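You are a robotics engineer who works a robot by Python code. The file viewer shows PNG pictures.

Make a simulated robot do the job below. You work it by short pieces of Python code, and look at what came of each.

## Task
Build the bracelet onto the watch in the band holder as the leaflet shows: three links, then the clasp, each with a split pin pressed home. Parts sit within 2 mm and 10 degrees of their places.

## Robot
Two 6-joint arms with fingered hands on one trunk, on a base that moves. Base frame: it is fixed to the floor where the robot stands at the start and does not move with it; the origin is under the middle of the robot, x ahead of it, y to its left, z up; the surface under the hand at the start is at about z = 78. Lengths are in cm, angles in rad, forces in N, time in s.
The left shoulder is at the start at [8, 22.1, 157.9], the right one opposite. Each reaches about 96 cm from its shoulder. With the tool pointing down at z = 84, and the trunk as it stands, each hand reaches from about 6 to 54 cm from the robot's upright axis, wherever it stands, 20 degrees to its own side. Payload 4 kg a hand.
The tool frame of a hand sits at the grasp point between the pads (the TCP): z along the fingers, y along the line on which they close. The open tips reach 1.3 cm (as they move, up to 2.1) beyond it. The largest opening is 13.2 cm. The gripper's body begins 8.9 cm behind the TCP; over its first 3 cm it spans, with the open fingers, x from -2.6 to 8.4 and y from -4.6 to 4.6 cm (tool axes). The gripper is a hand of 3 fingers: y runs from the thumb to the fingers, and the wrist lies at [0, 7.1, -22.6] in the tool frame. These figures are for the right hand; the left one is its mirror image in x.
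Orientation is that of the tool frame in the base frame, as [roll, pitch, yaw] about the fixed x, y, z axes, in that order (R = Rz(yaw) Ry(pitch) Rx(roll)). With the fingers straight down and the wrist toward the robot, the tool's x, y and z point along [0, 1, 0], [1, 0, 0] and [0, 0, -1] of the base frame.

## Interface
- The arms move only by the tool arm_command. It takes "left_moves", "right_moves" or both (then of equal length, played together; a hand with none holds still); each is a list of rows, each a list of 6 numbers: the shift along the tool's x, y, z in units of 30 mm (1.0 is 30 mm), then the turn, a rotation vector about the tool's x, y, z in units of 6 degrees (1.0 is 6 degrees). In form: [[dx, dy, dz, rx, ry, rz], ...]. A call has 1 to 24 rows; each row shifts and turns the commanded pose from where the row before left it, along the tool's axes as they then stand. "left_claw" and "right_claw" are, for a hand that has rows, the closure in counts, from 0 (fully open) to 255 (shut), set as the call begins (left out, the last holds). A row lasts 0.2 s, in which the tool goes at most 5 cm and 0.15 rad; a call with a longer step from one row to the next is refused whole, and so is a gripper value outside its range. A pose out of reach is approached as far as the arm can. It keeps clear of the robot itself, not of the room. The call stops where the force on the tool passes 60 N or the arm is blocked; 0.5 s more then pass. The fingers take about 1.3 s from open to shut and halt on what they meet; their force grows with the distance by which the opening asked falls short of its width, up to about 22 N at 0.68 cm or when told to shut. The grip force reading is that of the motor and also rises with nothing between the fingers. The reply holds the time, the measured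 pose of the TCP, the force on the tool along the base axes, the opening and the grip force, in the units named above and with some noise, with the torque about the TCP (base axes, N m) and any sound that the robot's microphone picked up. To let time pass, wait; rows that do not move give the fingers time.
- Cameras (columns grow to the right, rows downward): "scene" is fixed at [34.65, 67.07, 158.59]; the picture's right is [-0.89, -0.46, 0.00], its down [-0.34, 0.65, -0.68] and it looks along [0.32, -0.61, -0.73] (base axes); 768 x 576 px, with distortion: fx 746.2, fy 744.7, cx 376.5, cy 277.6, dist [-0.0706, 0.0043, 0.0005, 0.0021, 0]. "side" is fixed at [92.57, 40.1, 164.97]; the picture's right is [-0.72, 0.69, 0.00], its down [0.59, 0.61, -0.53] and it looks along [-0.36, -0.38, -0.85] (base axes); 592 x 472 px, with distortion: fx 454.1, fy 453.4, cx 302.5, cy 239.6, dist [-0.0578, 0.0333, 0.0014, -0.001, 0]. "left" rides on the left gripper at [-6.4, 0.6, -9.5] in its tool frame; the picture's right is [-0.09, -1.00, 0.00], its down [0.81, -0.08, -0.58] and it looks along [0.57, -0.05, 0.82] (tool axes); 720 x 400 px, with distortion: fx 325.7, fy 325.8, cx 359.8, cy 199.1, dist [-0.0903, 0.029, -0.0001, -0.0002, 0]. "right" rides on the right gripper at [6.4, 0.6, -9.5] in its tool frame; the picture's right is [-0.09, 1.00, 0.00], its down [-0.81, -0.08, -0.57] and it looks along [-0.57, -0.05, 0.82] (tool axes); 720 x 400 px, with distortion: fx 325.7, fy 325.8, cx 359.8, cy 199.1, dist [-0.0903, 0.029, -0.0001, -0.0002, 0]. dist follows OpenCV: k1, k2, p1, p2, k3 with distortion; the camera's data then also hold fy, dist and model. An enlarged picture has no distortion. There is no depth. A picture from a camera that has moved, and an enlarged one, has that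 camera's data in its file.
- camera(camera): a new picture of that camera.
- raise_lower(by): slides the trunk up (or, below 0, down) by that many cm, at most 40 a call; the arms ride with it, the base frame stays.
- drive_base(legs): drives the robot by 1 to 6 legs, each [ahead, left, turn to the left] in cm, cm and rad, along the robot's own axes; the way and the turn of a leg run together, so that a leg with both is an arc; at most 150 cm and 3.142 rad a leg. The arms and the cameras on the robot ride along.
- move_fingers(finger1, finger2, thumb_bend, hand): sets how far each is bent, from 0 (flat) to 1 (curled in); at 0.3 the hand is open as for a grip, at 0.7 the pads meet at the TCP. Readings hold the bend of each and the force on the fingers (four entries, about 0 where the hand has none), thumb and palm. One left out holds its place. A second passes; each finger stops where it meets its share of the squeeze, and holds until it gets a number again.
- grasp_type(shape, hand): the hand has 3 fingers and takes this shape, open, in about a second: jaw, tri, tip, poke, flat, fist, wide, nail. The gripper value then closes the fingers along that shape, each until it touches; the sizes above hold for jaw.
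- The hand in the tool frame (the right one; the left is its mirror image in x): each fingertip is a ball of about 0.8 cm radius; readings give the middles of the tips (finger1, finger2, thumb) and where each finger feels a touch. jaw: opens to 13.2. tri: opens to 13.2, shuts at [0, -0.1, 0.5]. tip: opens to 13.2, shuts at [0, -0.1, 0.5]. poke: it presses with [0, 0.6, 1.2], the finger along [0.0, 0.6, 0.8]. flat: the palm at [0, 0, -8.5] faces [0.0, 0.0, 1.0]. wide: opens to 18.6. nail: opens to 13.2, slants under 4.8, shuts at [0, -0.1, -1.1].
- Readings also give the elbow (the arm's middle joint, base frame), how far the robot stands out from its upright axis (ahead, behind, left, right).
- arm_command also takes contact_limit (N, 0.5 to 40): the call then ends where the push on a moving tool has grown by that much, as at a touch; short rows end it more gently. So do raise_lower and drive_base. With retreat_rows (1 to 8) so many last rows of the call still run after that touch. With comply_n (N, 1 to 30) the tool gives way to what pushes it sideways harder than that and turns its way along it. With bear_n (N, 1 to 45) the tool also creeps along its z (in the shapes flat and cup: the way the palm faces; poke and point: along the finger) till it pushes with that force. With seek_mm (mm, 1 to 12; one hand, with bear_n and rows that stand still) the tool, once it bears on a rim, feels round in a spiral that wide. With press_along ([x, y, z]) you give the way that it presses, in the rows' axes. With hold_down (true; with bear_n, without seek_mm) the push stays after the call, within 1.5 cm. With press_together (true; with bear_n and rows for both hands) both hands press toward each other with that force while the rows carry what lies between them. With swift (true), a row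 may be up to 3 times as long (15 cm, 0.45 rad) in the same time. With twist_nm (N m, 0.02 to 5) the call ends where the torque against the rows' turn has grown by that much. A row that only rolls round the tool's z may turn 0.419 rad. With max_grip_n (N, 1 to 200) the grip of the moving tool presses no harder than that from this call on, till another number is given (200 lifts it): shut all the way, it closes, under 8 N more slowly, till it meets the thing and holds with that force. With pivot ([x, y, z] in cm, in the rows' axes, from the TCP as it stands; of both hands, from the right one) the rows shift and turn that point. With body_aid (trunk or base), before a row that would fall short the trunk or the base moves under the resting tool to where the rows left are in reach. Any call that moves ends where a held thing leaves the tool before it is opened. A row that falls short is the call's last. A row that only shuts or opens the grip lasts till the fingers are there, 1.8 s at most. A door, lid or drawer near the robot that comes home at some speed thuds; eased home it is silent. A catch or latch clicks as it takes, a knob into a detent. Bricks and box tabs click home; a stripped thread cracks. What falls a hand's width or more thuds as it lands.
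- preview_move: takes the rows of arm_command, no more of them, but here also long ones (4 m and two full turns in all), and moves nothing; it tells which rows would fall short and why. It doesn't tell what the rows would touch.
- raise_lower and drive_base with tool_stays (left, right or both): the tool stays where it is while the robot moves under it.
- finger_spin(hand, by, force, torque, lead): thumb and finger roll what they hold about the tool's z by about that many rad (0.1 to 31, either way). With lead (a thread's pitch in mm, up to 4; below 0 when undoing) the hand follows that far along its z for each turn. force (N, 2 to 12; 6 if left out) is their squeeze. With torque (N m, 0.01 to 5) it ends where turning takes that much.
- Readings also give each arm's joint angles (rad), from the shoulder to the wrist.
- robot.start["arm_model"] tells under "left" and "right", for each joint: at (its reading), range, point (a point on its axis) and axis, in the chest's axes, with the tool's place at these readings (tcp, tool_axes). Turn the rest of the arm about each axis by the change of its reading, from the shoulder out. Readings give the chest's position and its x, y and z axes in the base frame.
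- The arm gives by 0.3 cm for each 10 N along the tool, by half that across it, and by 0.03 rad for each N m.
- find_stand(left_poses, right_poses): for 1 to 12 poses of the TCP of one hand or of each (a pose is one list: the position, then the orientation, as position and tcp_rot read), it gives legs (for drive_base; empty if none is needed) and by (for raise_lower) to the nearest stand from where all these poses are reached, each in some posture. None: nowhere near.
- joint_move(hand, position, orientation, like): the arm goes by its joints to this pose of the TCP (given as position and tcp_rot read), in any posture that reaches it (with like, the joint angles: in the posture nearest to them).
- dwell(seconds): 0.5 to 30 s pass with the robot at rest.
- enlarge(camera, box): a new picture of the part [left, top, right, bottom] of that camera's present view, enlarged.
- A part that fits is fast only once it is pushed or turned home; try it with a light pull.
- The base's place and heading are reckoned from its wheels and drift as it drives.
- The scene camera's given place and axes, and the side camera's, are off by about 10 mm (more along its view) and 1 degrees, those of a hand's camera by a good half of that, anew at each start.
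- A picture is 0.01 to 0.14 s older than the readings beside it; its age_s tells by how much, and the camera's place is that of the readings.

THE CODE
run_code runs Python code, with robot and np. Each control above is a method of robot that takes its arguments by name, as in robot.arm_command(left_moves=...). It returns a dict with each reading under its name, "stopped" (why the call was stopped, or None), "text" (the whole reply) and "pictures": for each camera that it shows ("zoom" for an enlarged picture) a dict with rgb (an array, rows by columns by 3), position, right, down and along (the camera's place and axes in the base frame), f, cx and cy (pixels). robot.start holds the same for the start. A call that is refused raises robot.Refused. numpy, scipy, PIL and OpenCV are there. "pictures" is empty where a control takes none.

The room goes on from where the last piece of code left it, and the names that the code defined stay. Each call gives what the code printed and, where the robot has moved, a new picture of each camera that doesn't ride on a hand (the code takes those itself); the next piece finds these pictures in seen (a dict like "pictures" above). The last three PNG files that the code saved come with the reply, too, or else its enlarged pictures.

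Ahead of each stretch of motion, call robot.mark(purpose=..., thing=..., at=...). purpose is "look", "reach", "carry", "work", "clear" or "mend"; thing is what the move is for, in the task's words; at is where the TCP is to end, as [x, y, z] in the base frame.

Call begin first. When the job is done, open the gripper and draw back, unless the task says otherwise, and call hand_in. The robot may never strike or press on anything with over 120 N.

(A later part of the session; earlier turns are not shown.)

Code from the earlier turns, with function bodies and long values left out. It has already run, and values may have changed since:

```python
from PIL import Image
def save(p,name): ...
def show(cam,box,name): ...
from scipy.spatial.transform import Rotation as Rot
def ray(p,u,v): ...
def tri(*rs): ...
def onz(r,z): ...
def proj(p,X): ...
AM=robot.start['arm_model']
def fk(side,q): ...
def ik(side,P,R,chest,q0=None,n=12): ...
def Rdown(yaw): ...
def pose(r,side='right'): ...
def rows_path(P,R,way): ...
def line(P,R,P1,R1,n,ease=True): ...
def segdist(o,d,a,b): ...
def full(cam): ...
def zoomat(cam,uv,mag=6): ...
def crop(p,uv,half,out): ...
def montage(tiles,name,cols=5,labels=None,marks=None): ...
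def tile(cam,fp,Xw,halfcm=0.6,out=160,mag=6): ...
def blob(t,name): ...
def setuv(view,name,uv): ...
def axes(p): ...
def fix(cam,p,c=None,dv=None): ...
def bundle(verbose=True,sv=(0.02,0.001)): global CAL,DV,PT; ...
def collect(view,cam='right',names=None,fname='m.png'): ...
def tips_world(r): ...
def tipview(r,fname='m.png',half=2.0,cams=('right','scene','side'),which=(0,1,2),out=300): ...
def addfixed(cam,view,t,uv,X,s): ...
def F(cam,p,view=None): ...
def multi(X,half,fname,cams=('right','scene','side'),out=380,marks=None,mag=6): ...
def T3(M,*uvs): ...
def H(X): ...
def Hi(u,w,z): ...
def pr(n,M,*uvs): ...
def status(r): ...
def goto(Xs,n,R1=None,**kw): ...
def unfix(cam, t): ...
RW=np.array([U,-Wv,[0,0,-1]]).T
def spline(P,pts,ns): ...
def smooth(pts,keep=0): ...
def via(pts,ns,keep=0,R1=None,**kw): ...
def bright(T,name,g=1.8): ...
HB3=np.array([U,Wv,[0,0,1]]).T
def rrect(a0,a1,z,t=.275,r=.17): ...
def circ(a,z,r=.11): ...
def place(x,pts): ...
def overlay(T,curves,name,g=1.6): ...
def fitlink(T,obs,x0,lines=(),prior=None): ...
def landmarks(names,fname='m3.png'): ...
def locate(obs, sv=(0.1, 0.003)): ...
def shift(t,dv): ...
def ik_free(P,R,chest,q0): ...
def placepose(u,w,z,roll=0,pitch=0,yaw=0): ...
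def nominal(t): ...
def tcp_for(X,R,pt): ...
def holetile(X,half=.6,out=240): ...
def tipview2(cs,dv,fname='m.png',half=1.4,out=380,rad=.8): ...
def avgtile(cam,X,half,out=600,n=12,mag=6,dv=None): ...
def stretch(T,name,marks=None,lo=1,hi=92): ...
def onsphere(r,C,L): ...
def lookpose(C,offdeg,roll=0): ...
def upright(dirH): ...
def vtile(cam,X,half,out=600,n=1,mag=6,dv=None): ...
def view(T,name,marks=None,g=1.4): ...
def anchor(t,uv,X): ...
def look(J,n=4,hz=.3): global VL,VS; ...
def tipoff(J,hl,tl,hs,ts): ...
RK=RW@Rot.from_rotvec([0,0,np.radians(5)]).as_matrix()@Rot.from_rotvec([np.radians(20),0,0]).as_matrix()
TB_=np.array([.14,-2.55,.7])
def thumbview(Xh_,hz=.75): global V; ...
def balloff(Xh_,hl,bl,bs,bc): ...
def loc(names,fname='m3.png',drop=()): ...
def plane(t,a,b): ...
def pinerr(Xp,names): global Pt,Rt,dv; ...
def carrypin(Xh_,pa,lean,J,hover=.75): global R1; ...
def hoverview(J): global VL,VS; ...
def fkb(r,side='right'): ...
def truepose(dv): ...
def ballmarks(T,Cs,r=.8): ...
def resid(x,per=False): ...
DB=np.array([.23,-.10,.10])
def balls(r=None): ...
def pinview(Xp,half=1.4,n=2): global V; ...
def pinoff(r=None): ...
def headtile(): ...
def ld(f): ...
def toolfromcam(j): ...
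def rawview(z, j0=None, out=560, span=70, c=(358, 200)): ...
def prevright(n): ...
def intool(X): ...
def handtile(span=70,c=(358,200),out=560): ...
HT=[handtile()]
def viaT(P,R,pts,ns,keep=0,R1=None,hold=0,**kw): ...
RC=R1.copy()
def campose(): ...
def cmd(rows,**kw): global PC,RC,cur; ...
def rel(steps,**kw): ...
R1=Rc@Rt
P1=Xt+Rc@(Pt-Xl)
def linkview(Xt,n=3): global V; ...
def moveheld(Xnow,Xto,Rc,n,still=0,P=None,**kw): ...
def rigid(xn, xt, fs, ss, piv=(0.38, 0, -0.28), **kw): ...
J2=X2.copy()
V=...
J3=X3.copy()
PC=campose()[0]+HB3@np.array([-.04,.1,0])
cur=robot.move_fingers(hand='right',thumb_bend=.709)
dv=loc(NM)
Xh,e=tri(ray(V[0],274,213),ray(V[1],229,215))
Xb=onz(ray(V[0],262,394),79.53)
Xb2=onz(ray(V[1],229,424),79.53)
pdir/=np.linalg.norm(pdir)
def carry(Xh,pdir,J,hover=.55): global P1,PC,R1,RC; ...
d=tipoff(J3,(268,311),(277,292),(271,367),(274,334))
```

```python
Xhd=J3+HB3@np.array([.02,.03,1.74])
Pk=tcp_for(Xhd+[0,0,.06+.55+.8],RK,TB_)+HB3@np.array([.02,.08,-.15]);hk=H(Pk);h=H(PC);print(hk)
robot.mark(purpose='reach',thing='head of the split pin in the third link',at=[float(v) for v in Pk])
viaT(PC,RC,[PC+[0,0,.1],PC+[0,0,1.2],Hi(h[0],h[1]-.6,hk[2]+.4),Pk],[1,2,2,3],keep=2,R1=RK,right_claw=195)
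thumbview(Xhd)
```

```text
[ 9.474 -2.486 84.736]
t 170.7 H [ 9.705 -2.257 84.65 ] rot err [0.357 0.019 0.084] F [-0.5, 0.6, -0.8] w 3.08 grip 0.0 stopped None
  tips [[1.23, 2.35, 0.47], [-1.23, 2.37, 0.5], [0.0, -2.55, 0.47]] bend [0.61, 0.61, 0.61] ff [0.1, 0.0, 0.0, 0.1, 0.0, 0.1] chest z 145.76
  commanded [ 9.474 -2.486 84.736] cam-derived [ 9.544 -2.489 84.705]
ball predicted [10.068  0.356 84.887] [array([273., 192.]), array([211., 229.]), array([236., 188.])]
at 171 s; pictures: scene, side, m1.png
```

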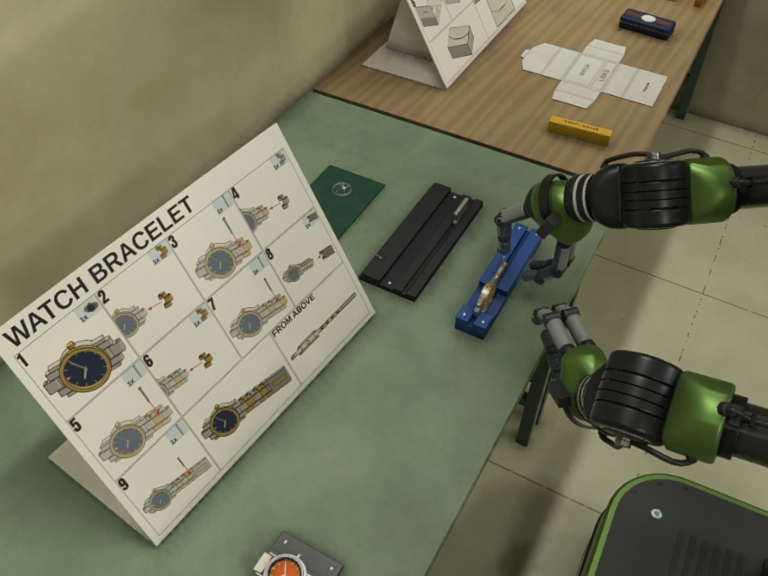

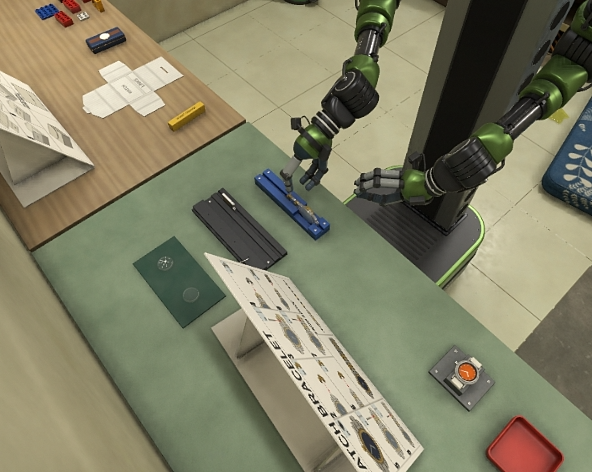

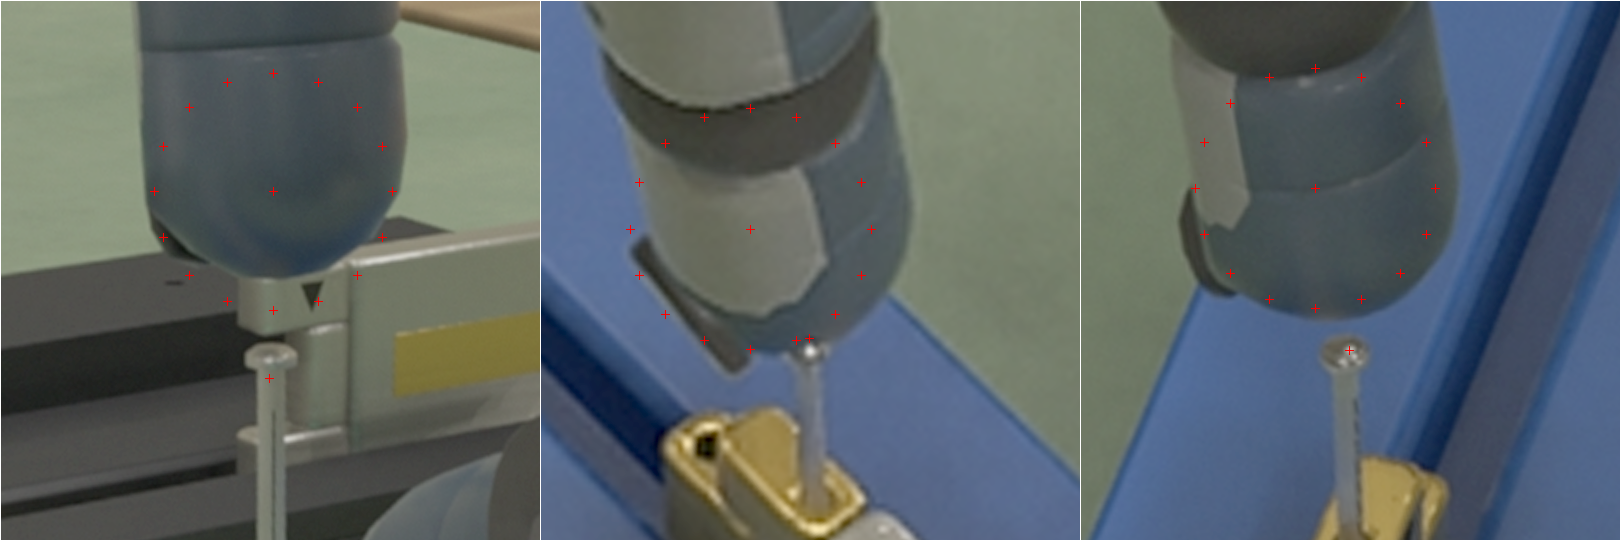

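```python
Xh,e=tri(ray(V[1],269,349),ray(V[2],265,354));print('head',H(Xh),np.round(e,3))
d=balloff(Xh,(271,357),(276,153),(243,228),(249,194))
c=-d[:2]+(HB3.T@(J3-Xh))[:2]*.6;gap=d[2]-.86;print(c,gap)
robot.mark(purpose='work',thing='press the split pin home in the third link',at=[float(v) for v in PC-[0,0,2.8]])
rel([(c[0]*.6,c[1]*.6,-.1),(c[0]*.4,c[1]*.4,-.15)]+[(0,0,-.25)]*5,contact_limit=9)
thumbview(Xh-[0,0,.8],.3)
```

```text
head [ 9.794  0.082 83.658] [0.016 0.016]
ball-head [0.112 0.137 1.348] [0.03 0.03 0.01]
[-0.107 -0.176] 0.4882389898687046
t 172.5 H [ 9.564 -2.693 83.28 ] rot err [0.356 0.019 0.084] F [-0.4, 0.1, 1.5] w 3.14 grip 0.0 stopped None
  tips [[1.23, 2.35, 0.47], [-1.23, 2.37, 0.5], [0.0, -2.55, 0.47]] bend [0.61, 0.61, 0.6] ff [0.0, 0.0, 0.0, 0.1, 2.5, 0.0] chest z 145.72
   right_touch [None, None, [-0.03, -2.17, 1.12]]
  commanded [ 9.367 -2.663 83.236] cam-derived [ 9.49  -2.66  83.212]
ball predicted [ 9.927 -0.081 83.515] [array([301., 221.]), array([277., 213.]), array([299., 223.])]
at 173 s; pictures: scene, side, m1.png
```

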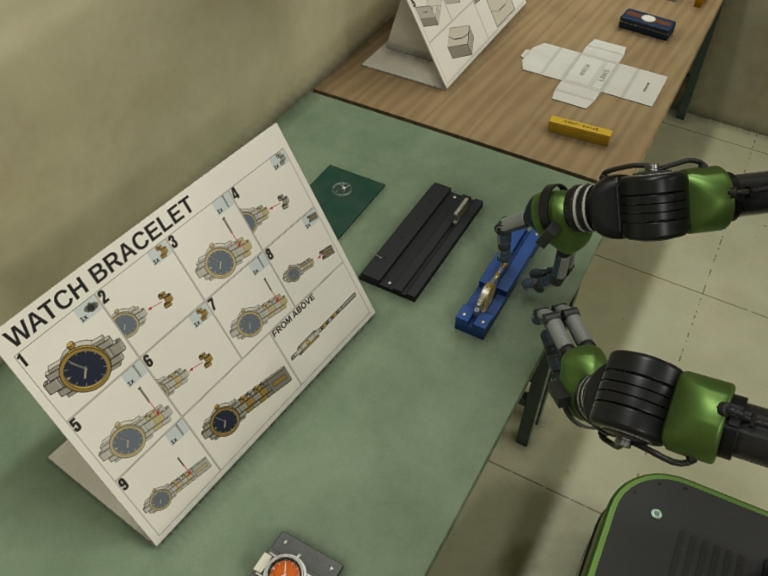

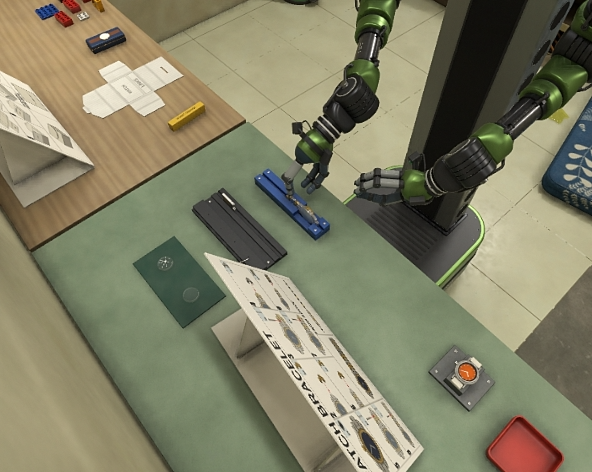

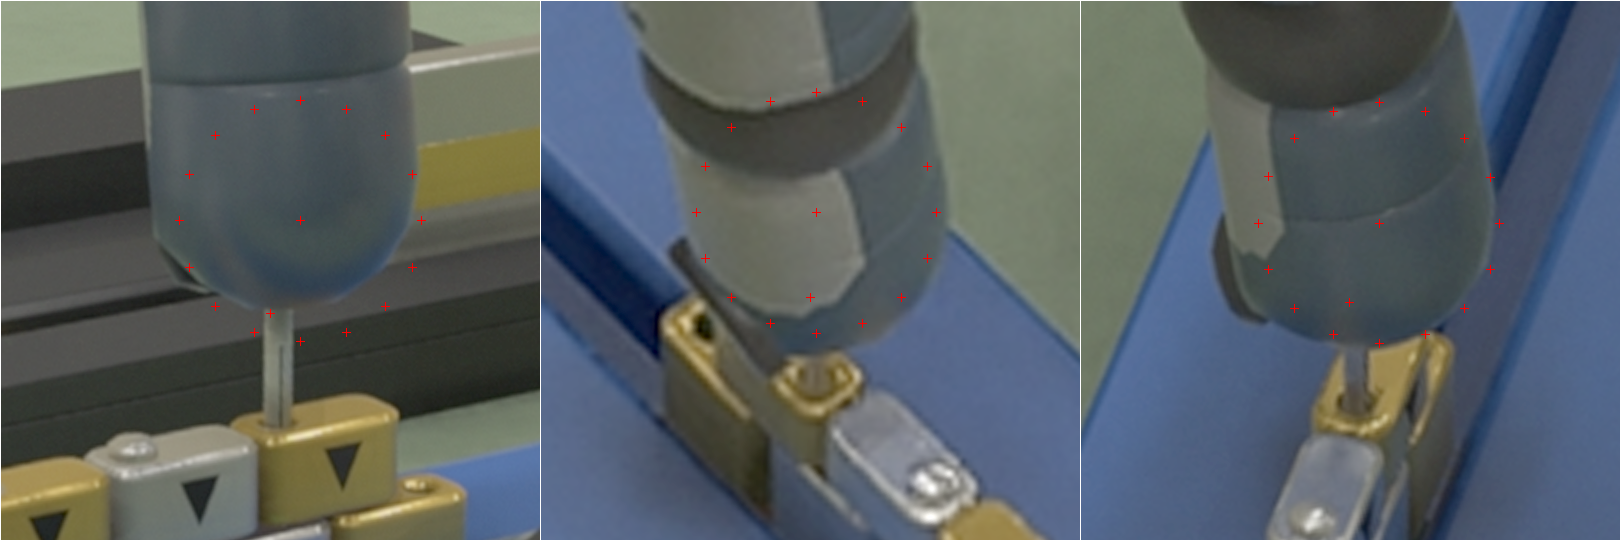

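```python
rel([(0,0,-.25)]*4+[(0,0,-.2),(0,0,-.2),(0,0,-.15),(0,0,-.1)],contact_limit=10)
thumbview(J3,.5)
```

```text
t 174.7 H [ 9.475 -2.497 81.87 ] rot err [0.364 0.018 0.084] F [-2.2, 0.7, 9.2] w 3.06 grip 0.2 stopped None
  tips [[1.23, 2.35, 0.47], [-1.23, 2.37, 0.5], [0.05, -2.25, 0.43]] bend [0.61, 0.61, 0.61] ff [0.0, 0.0, 0.0, 0.0, 9.3, 0.0] chest z 145.69
   right_touch [None, None, [0.0, -2.21, 0.73]]
   heard snap
  commanded [ 9.367 -2.663 81.586] cam-derived [ 9.313 -2.697 81.896]
ball predicted [ 9.839  0.114 82.126] [array([266., 312.]), array([255., 303.]), array([258., 298.])]
at 176 s; pictures: scene, side, m1.png
```

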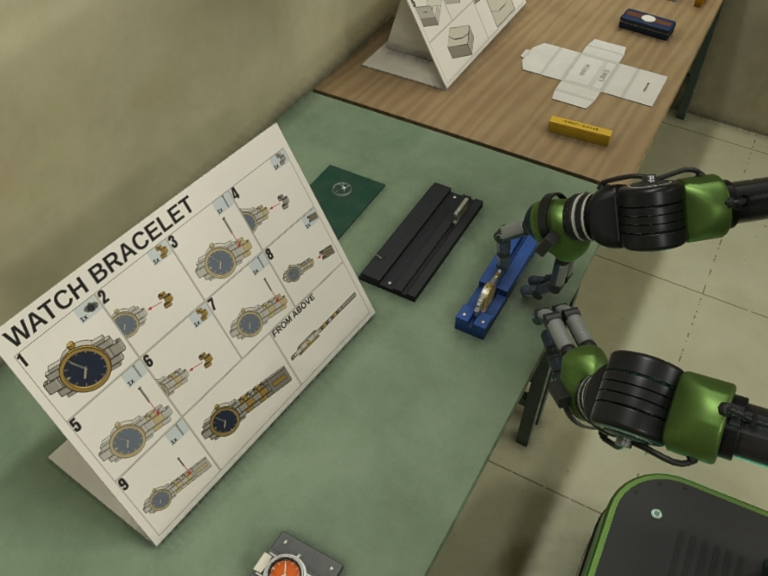

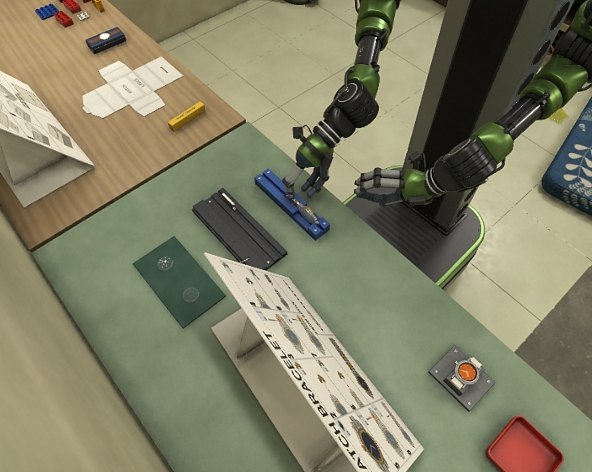

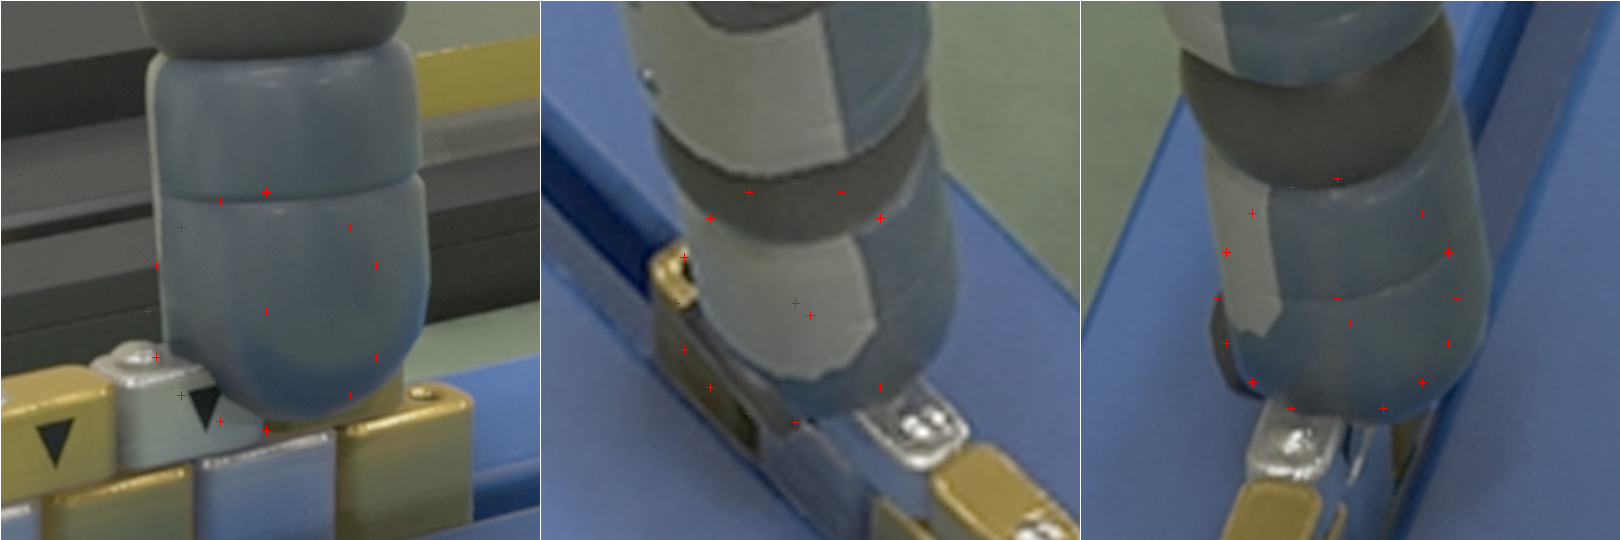

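```python
robot.mark(purpose='clear',thing='split pin in the third link',at=[float(v) for v in PC+[0,0,2.0]])
rel([(0,0,.5),(0,0,.9),(0,0,.6)])
c=J2+[0,0,-.3]
V=[vtile('left',c,2.0,out=900,n=3),vtile('scene',c,2.0,out=900,n=3)]
view(V,'m1.png',None,1.1)
```

```text
t 176.8 H [ 9.516 -2.735 83.44 ] rot err [0.356 0.019 0.087] F [0.1, 0.2, 0.0] w 3.08 grip 0.1 stopped None
  tips [[1.23, 2.35, 0.47], [-1.23, 2.37, 0.5], [-0.02, -2.34, 0.39]] bend [0.61, 0.61, 0.61] ff [0.0, 0.0, 0.1, 0.0, 0.0, 0.1] chest z 145.65
  commanded [ 9.367 -2.663 83.586] cam-derived [ 9.449 -2.513 83.658]
at 177 s; pictures: scene, side, m1.png
```

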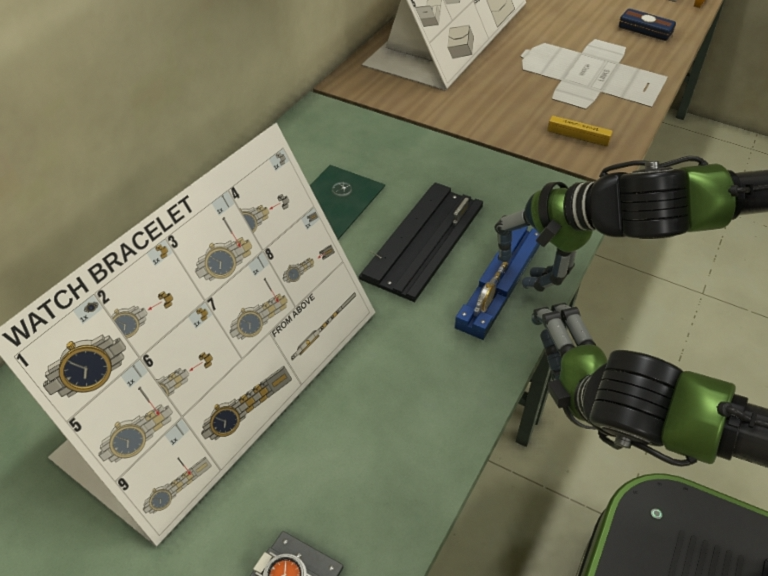

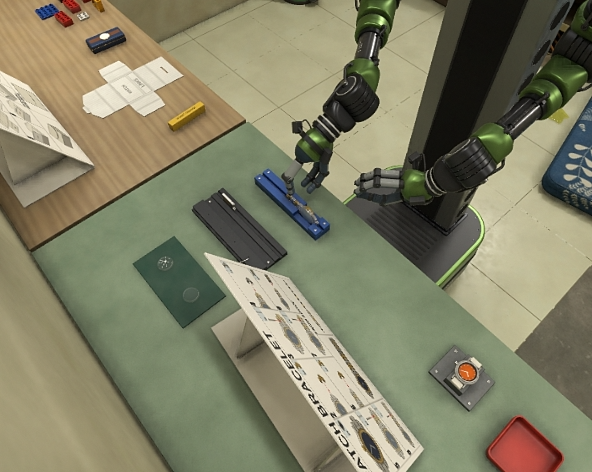

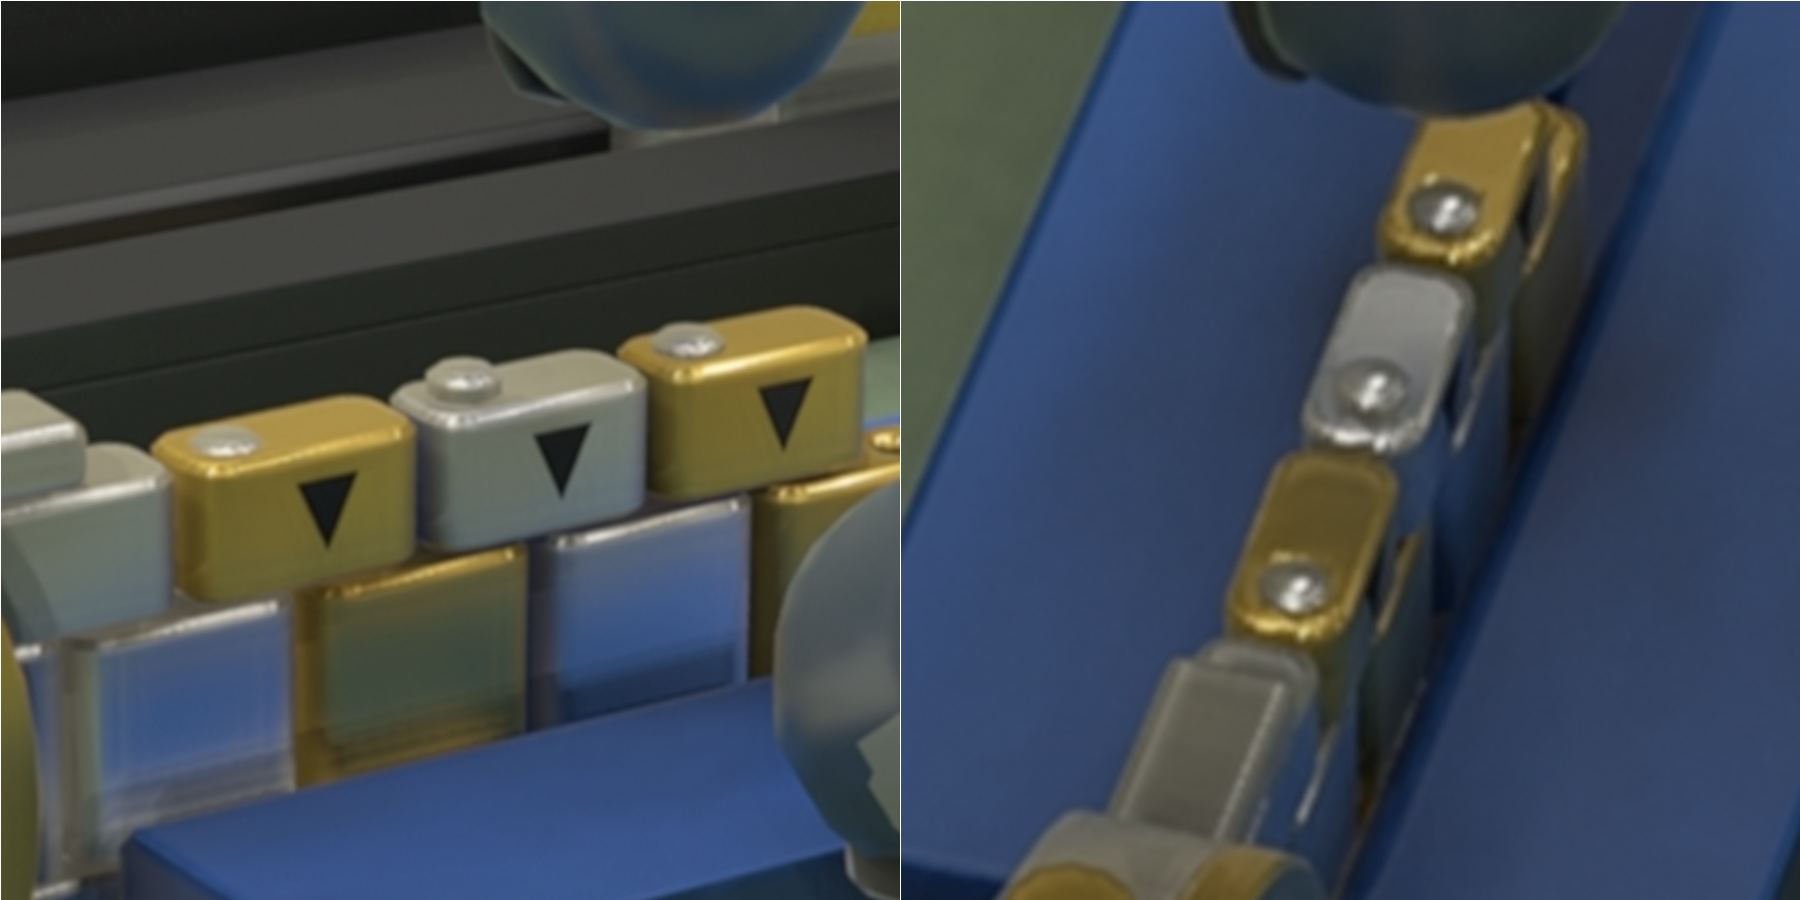

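```python
c=Hi(19.3,10.98,80.2)
V=[vtile('side',c,3.0,out=600,n=5,mag=6),vtile('scene',c,3.0,out=600,n=4,mag=6),vtile('left',c,3.0,out=600,n=2)]
view(V,'m1.png',[Hi(17.5,10.98,81.14),Hi(21.8,10.98,81.14),Hi(17.5,10.98,78.74)],1.2)
c=Hi(4.8,18.1,79.6)
VF=[vtile('side',c,2.0,out=600,n=6,mag=6),vtile('scene',c,2.0,out=600,n=4,mag=6)]
view(VF,'m2.png',[Hi(4.51,17.0,79.7),Hi(5.09,19.16,79.62)],1.3)
```

```text
at 177 s; pictures: m1.png, m2.png
```

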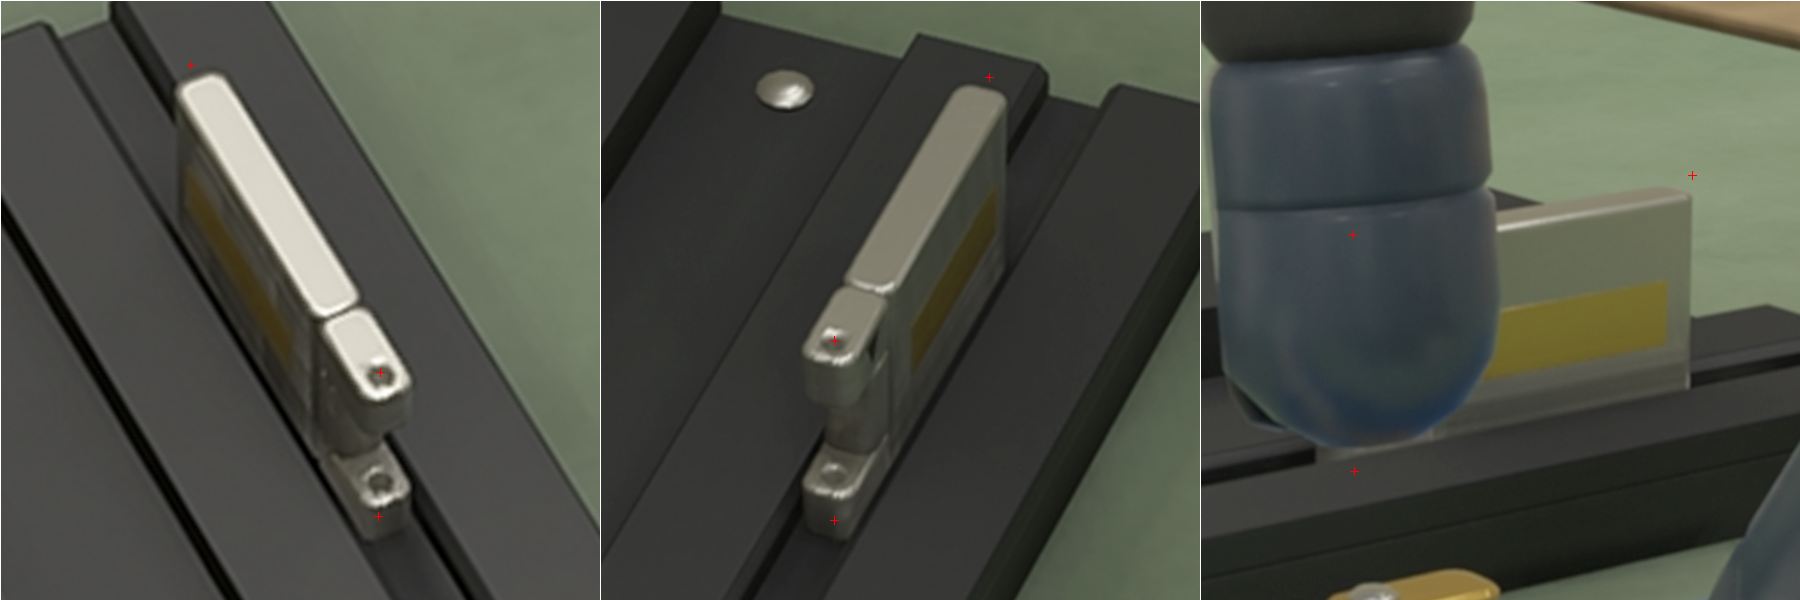

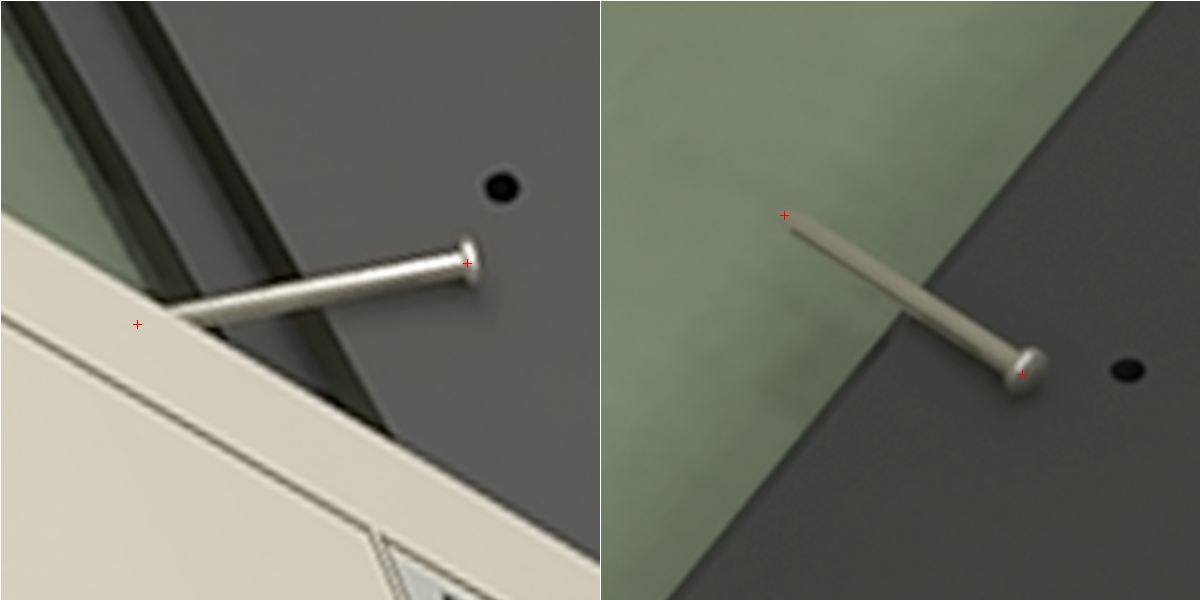

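```python
Xc,e=tri(ray(V[0],380,375),ray(V[1],233,341));print('clasp hole',H(Xc),e)
print('far end',H(onz(ray(V[0],199,76),81.14)),H(onz(ray(V[1],384,86),81.14)),'lower hole',H(tri(ray(V[0],380,482),ray(V[1],233,473))[0]))
XG=Xc+HB3@np.array([2.42,0,-.27]);CP=np.array([0,0,.42])+DB
for yaw in(0,2,4):
    Rg=RW@Rot.from_rotvec([0,0,np.radians(yaw)]).as_matrix();Pg=tcp_for(XG,Rg,CP)
    rows=rows_path(PC,RC,[(PC+[0,0,2],RC),(Pg+[0,0,3],Rg),(Pg,Rg)])
    print(yaw,H(Pg),robot.preview_move(right_moves=rows)['text'])
print(cur['text'][cur['text'].find('right_joint'):])
print(AM['right']['range'])
```

```text
clasp hole [17.486 10.989 81.136] [np.float64(0.0047816993977475766), np.float64(0.004781699397750095)]
far end [21.645 10.966 81.14 ] [21.662 10.984 81.14 ] lower hole [17.46  10.99  79.402]
0 [19.676 10.889 81.386] every row is in reach
right fingertips at the last pose, as now bent (base frame): [[59.7, -18.8, 80.9], [59.9, -16.4, 80.9], [64.5, -17.8, 81.0]]
2 [19.673 10.897 81.386] every row is in reach
right fingertips at the last pose, as now bent (base frame): [[59.6, -18.7, 80.9], [59.9, -16.3, 80.9], [64.5, -17.9, 81.0]]
4 [19.67  10.905 81.386] every row is in reach
right fingertips at the last pose, as now bent (base frame): [[59.6, -18.6, 80.9], [60.0, -16.2, 80.9], [64.5, -18.0, 81.0]]
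right_joint angles: [-0.574, -0.161, 0.0, 1.672, -0.894, -0.81, -2.037]
right_elbow: [6.26, -23.42, 108.09]
right joints allow a turn about the tool's z of: [5.585, -0.524]
trunk travel left (down, up): [-71.0, 13.0]
robot x, y, heading: [-0.02, 0.41, -0.001]
stands out: [53.9, 29.0, 29.7, 32.0]
chest position: [0.23, -0.06, 145.65]
chest axes: [[1.0, 0.0, -0.001], [0.0, 1.0, -0.0002], [0.001, 0.0002, 1.0]]
[[-1.8675, 1.8675], [-1.15192, 2.16421], [0.0, 0.0], [0.03491, 2.56563], [-2.86234, 2.86234], [-2.00713, 2.00713], [-3.00197, 3.00197]]
at 177 s; pictures: scene, side
```

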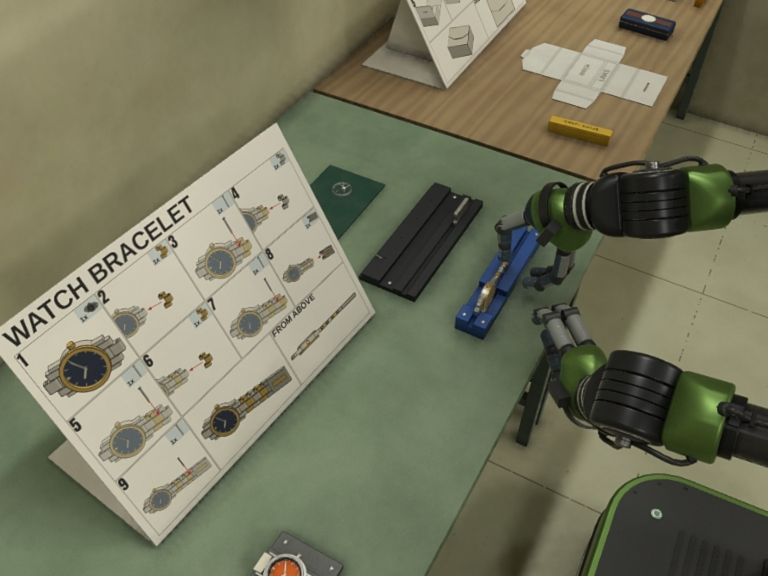

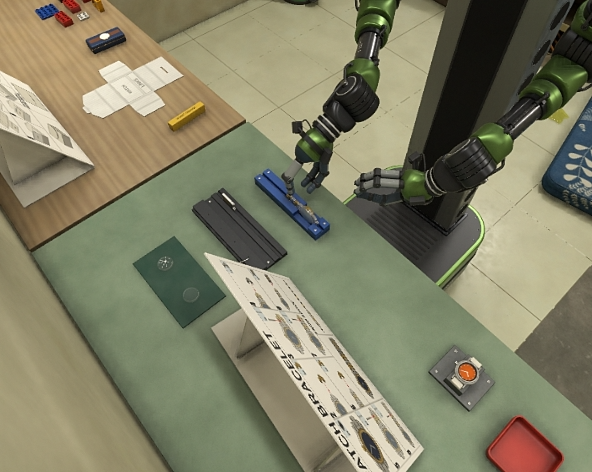

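```python
Pg=tcp_for(XG,RW,CP);hg=H(Pg);h=H(PC)
robot.mark(purpose='reach',thing='clasp in the tray',at=[float(v) for v in Pg])
viaT(PC,RC,[Hi(h[0]+.7,h[1]+.7,85.3),Hi(hg[0]-1.2,hg[1]-1.3,85.0),Pg+[0,0,2.0]],[2,6,3],keep=0,R1=RW,hold=1,max_grip_n=10)
NM=['tn','tf','hfa'];dv=loc(NM);print('true',H(truepose(dv)[0]))
V=[vtile('right',Xc,1.6,out=560,dv=dv)];view(V,'m1.png',[Xc,Xc-[0,0,1.78]],1.2)
```

```text
t 179.5 H [19.8   10.858 83.39 ] rot err [0.007 0.    0.   ] F [1.0, 0.3, 0.5] w 3.08 grip 0.1 stopped None
  tips [[1.23, 2.35, 0.47], [-1.23, 2.37, 0.5], [-0.02, -2.34, 0.39]] bend [0.61, 0.61, 0.61] ff [0.1, 0.0, 0.0, 0.0, 0.0, 0.0] chest z 145.75
  commanded [19.676 10.889 83.386] cam-derived [19.793 10.923 83.384]
[('tn', array([69.825, 66.325])), ('tf', array([67.359, 63.384])), ('hfa', array([78.114, 72.256]))]
dv (u,w,z) [-0.065 -0.08  -0.043] rot [0.002 0.003 0.001] res [-0.7  0.1  0.5  1.1  0.3 -1.2]
true [19.696 10.857 83.364]
at 180 s; pictures: scene, side, m3.png, m1.png
```

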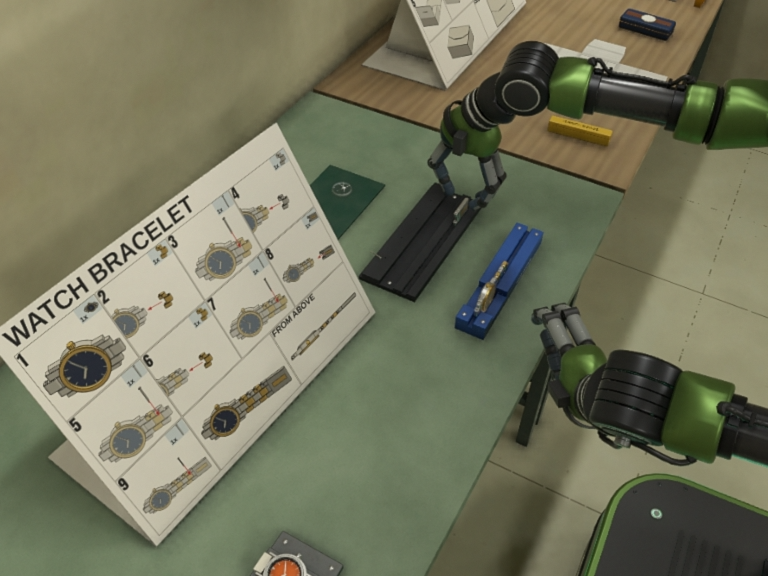

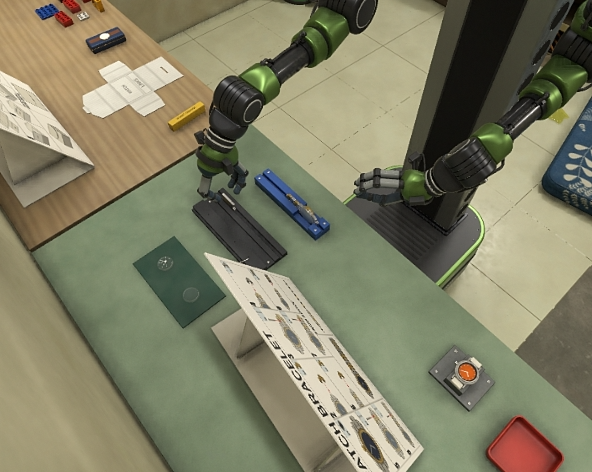

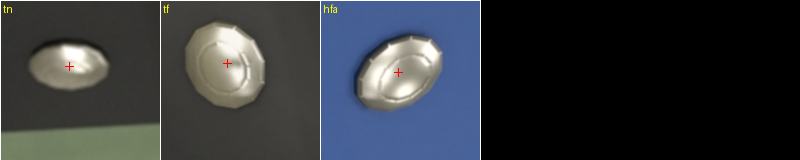

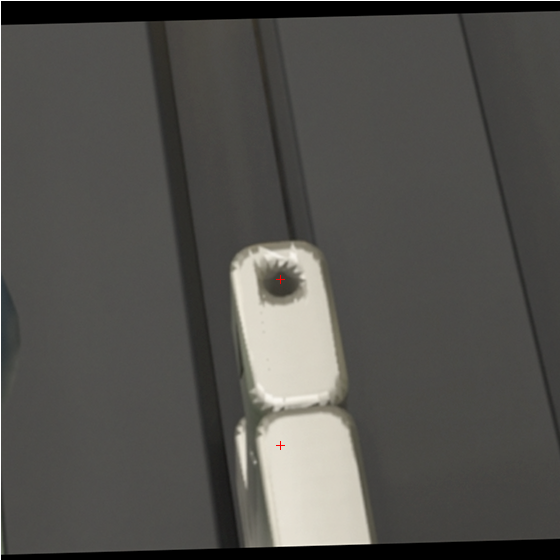

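```python
d=HB3.T@(Pg-truepose(dv)[0]);print(d)
rel([d*[.5,.5,.25],d*[.5,.5,.35],d*[0,0,.25],d*[0,0,.15]],right_claw=222)
cmd([[0]*6],right_claw=255)
dv=loc(['tn','tf','hfa']);print('true',H(truepose(dv)[0]))
c=Xc+HB3@np.array([1.5,0,-.7])
V=[vtile('right',c,2.6,out=600,mag=3,dv=dv),vtile('side',c,2.6,out=600,n=3),vtile('scene',c,2.6,out=600,n=2)]
view(V,'m1.png',[Xc,Xc-[0,0,1.78]],1.2)
```

```text
[-0.02   0.032 -1.978]
t 180.9 H [19.958 10.915 81.6  ] rot err [0.007 0.    0.001] F [0.4, -0.5, 0.7] w 1.5 grip 0.0 stopped None
  tips [[1.19, 1.59, 0.44], [-1.18, 1.46, 0.44], [-0.01, -1.66, 0.44]] bend [0.65, 0.66, 0.65] ff [0.0, 0.0, 0.0, 0.0, 0.1, 0.1] chest z 145.75
  commanded [19.656 10.92  81.409] cam-derived [19.775 10.898 81.554]
t 182.1 H [19.84 11.1  81.41] rot err [ 0.007 -0.    -0.001] F [-1.4, -0.4, -0.3] w 0.2 grip 9.4 stopped None
  tips [[1.24, 0.92, 0.46], [-1.16, 0.88, 0.6], [-0.05, -0.98, 0.42]] bend [0.69, 0.69, 0.69] ff [4.2, 5.5, 0.0, 0.0, 8.8, 0.1] chest z 145.75
   left_mean force [-0.24, -0.08, -0.05]
   right_mean force [-0.29, 0.13, 0.17]
   right_touch [[1.05, 0.32, 0.56], [-1.22, 0.25, 0.59], [0.0, -0.26, 0.24]]
  commanded [19.656 10.92  81.409] cam-derived [19.705 10.852 81.374]
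[('tn', array([88.244, 67.702])), ('tf', array([91.034, 76.758])), ('hfa', array([90.431, 85.172]))]
dv (u,w,z) [ 0.044  0.037 -0.007] rot [0.004 0.003 0.001] res [-0.6  0.2  0.3  0.9  0.2 -1.1]
true [19.718 10.92  81.391]
at 182 s; pictures: scene, side, m3.png, m1.png
```

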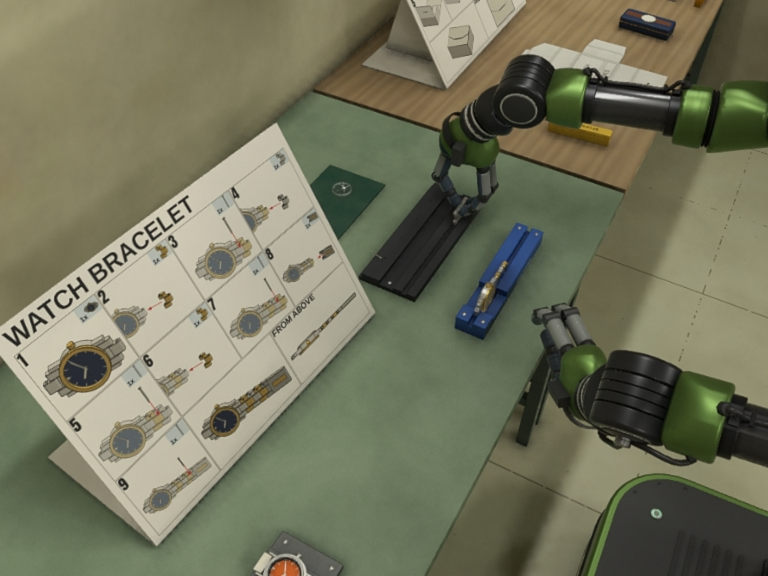

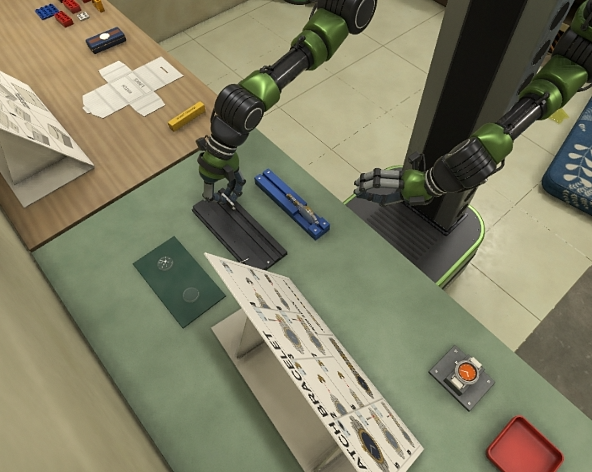

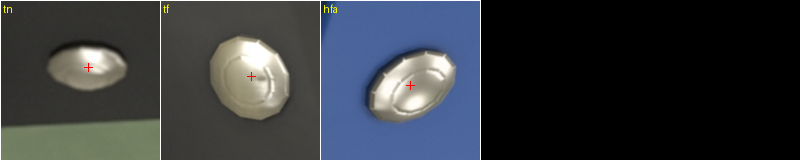

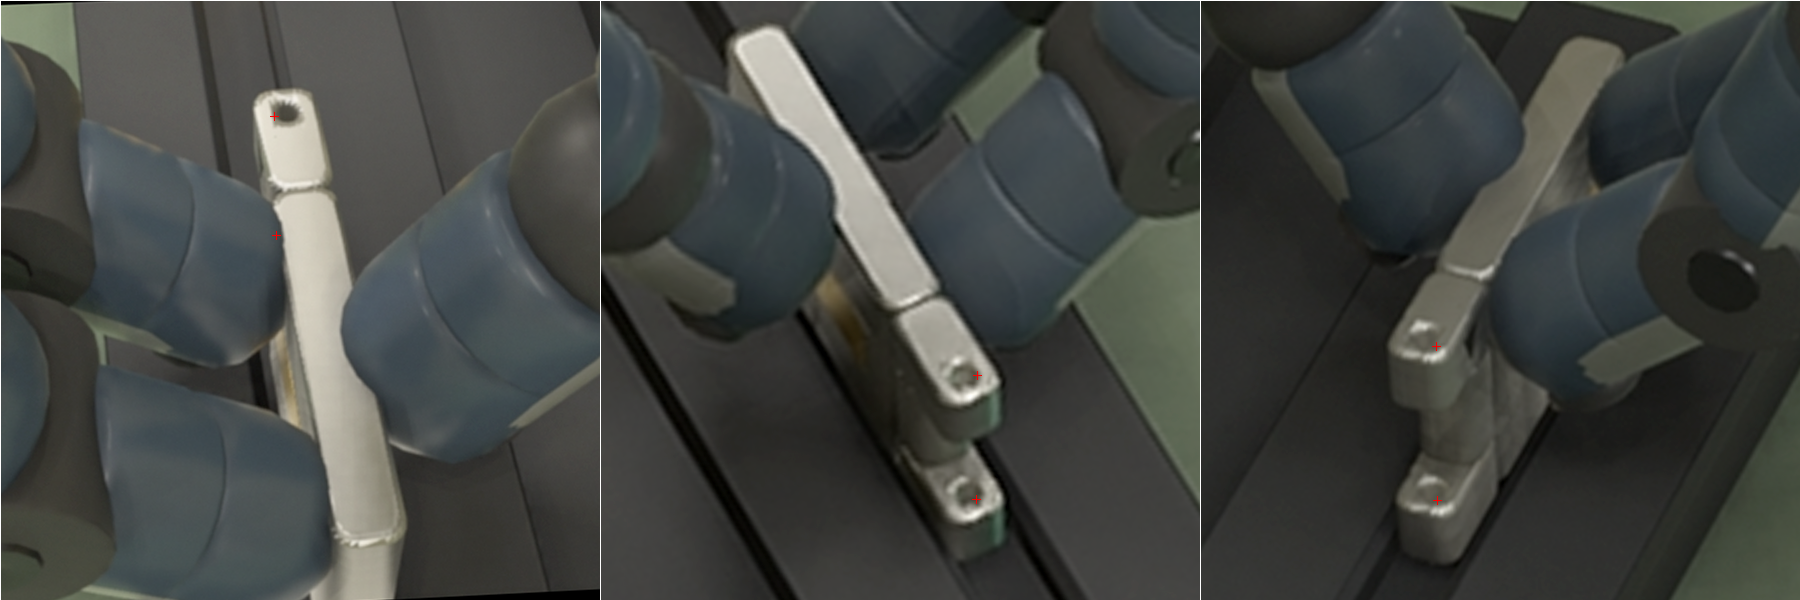

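```python
x4=fitlink(V,[(0,(0,0,0),(286,112),2),(1,(0,0,0),(364,375),2),(2,(0,0,0),(223,338),2),(1,(0,0,-1.76),(366,494),2),(2,(0,0,-1.76),(229,492),2),(1,(4.14,0,0),(151,31),3),(2,(4.14,0,0),(397,39),3),(0,(4.14,0,0),(368,541),4)],np.array([17.5,11,81.14,0,0,0]))
VS=vtile('side',J3+HB3@np.array([.5,0,-.3]),1.6,out=560,n=5);VC=vtile('scene',J3+HB3@np.array([.5,0,-.3]),1.6,out=560,n=3)
view([VS,VC],'m2.png',[J3,Hi(10.98,.03,81.33)],1.1);print(proj(VS,Hi(10.98,.03,81.33)))
J4=Hi(10.98,.03,81.95)
Pt,Rt=truepose(dv);Xl=Hi(*x4[:3]);Rc=HB3@Rot.from_rotvec(-x4[3:]).as_matrix()@HB3.T
R1=Rc@Rt;Xt=J4+HB3@np.array([.9,0,1.3]);P1=Xt+Rc@(Pt-Xl);hh=H(P1);h=H(Pt);print(h,hh)
robot.mark(purpose='carry',thing='clasp onto the third link',at=[float(v) for v in P1+HB3@np.array([-.9,0,-1.3])])
PC,RC=Pt,Rt
viaT(Pt,Rt,[Pt+[0,0,.5],Pt+[0,0,1.8],Hi(h[0]-.6,h[1]-1.4,84.4),Hi(hh[0]+.7,hh[1]+1.4,84.6),P1],[1,1,2,6,3],keep=2,R1=R1,hold=1)
def claspview(Xt,n=3):
    global V
    c=Xt+HB3@np.array([1.1,0,-.9])
    V=[vtile('right',c,2.9,out=700,mag=2.5),vtile('side',c,2.9,out=700,n=n),vtile('scene',c,2.9,out=700,n=2),vtile('left',c,2.9,out=700,mag=4)]
    Mk=[Xt,Xt-[0,0,1.76],Xt+HB3@np.array([4.14,0,0])]
    view(V[:2],'m1.png',Mk,1.1);view(V[2:],'m3.png',Mk,1.15)
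claspview(Xt)
```

```text
pos [17.501 11.105 81.184] rot deg (about u,w,z) [-1.129 -0.776  0.015] res [ 0.6  0.3  0.1  0.5  0.8 -0.2 -0.1  0.3  0.5 -1.2  1.   0.2  0.   1.   1.1 -0.8]
[204.783 241.044]
[19.718 10.92  81.391] [14.099 -0.16  83.424]
t 185.1 H [14.146 -0.13  83.61 ] rot err [ 0.024 -0.007 -0.001] F [-1.0, -0.1, -0.4] w 0.14 grip 10.4 stopped None
  tips [[1.24, 0.92, 0.46], [-1.16, 0.88, 0.6], [-0.05, -0.98, 0.42]] bend [0.69, 0.7, 0.69] ff [4.4, 5.1, 0.1, 0.0, 9.5, 0.0] chest z 145.83
   right_touch [[1.09, 0.31, 0.55], [-1.12, 0.27, 0.53], [-0.07, -0.29, 0.45]]
  commanded [14.099 -0.16  83.424] cam-derived [14.002 -0.144 83.602]
at 185 s; pictures: scene, side, m2.png, m1.png, m3.png
```

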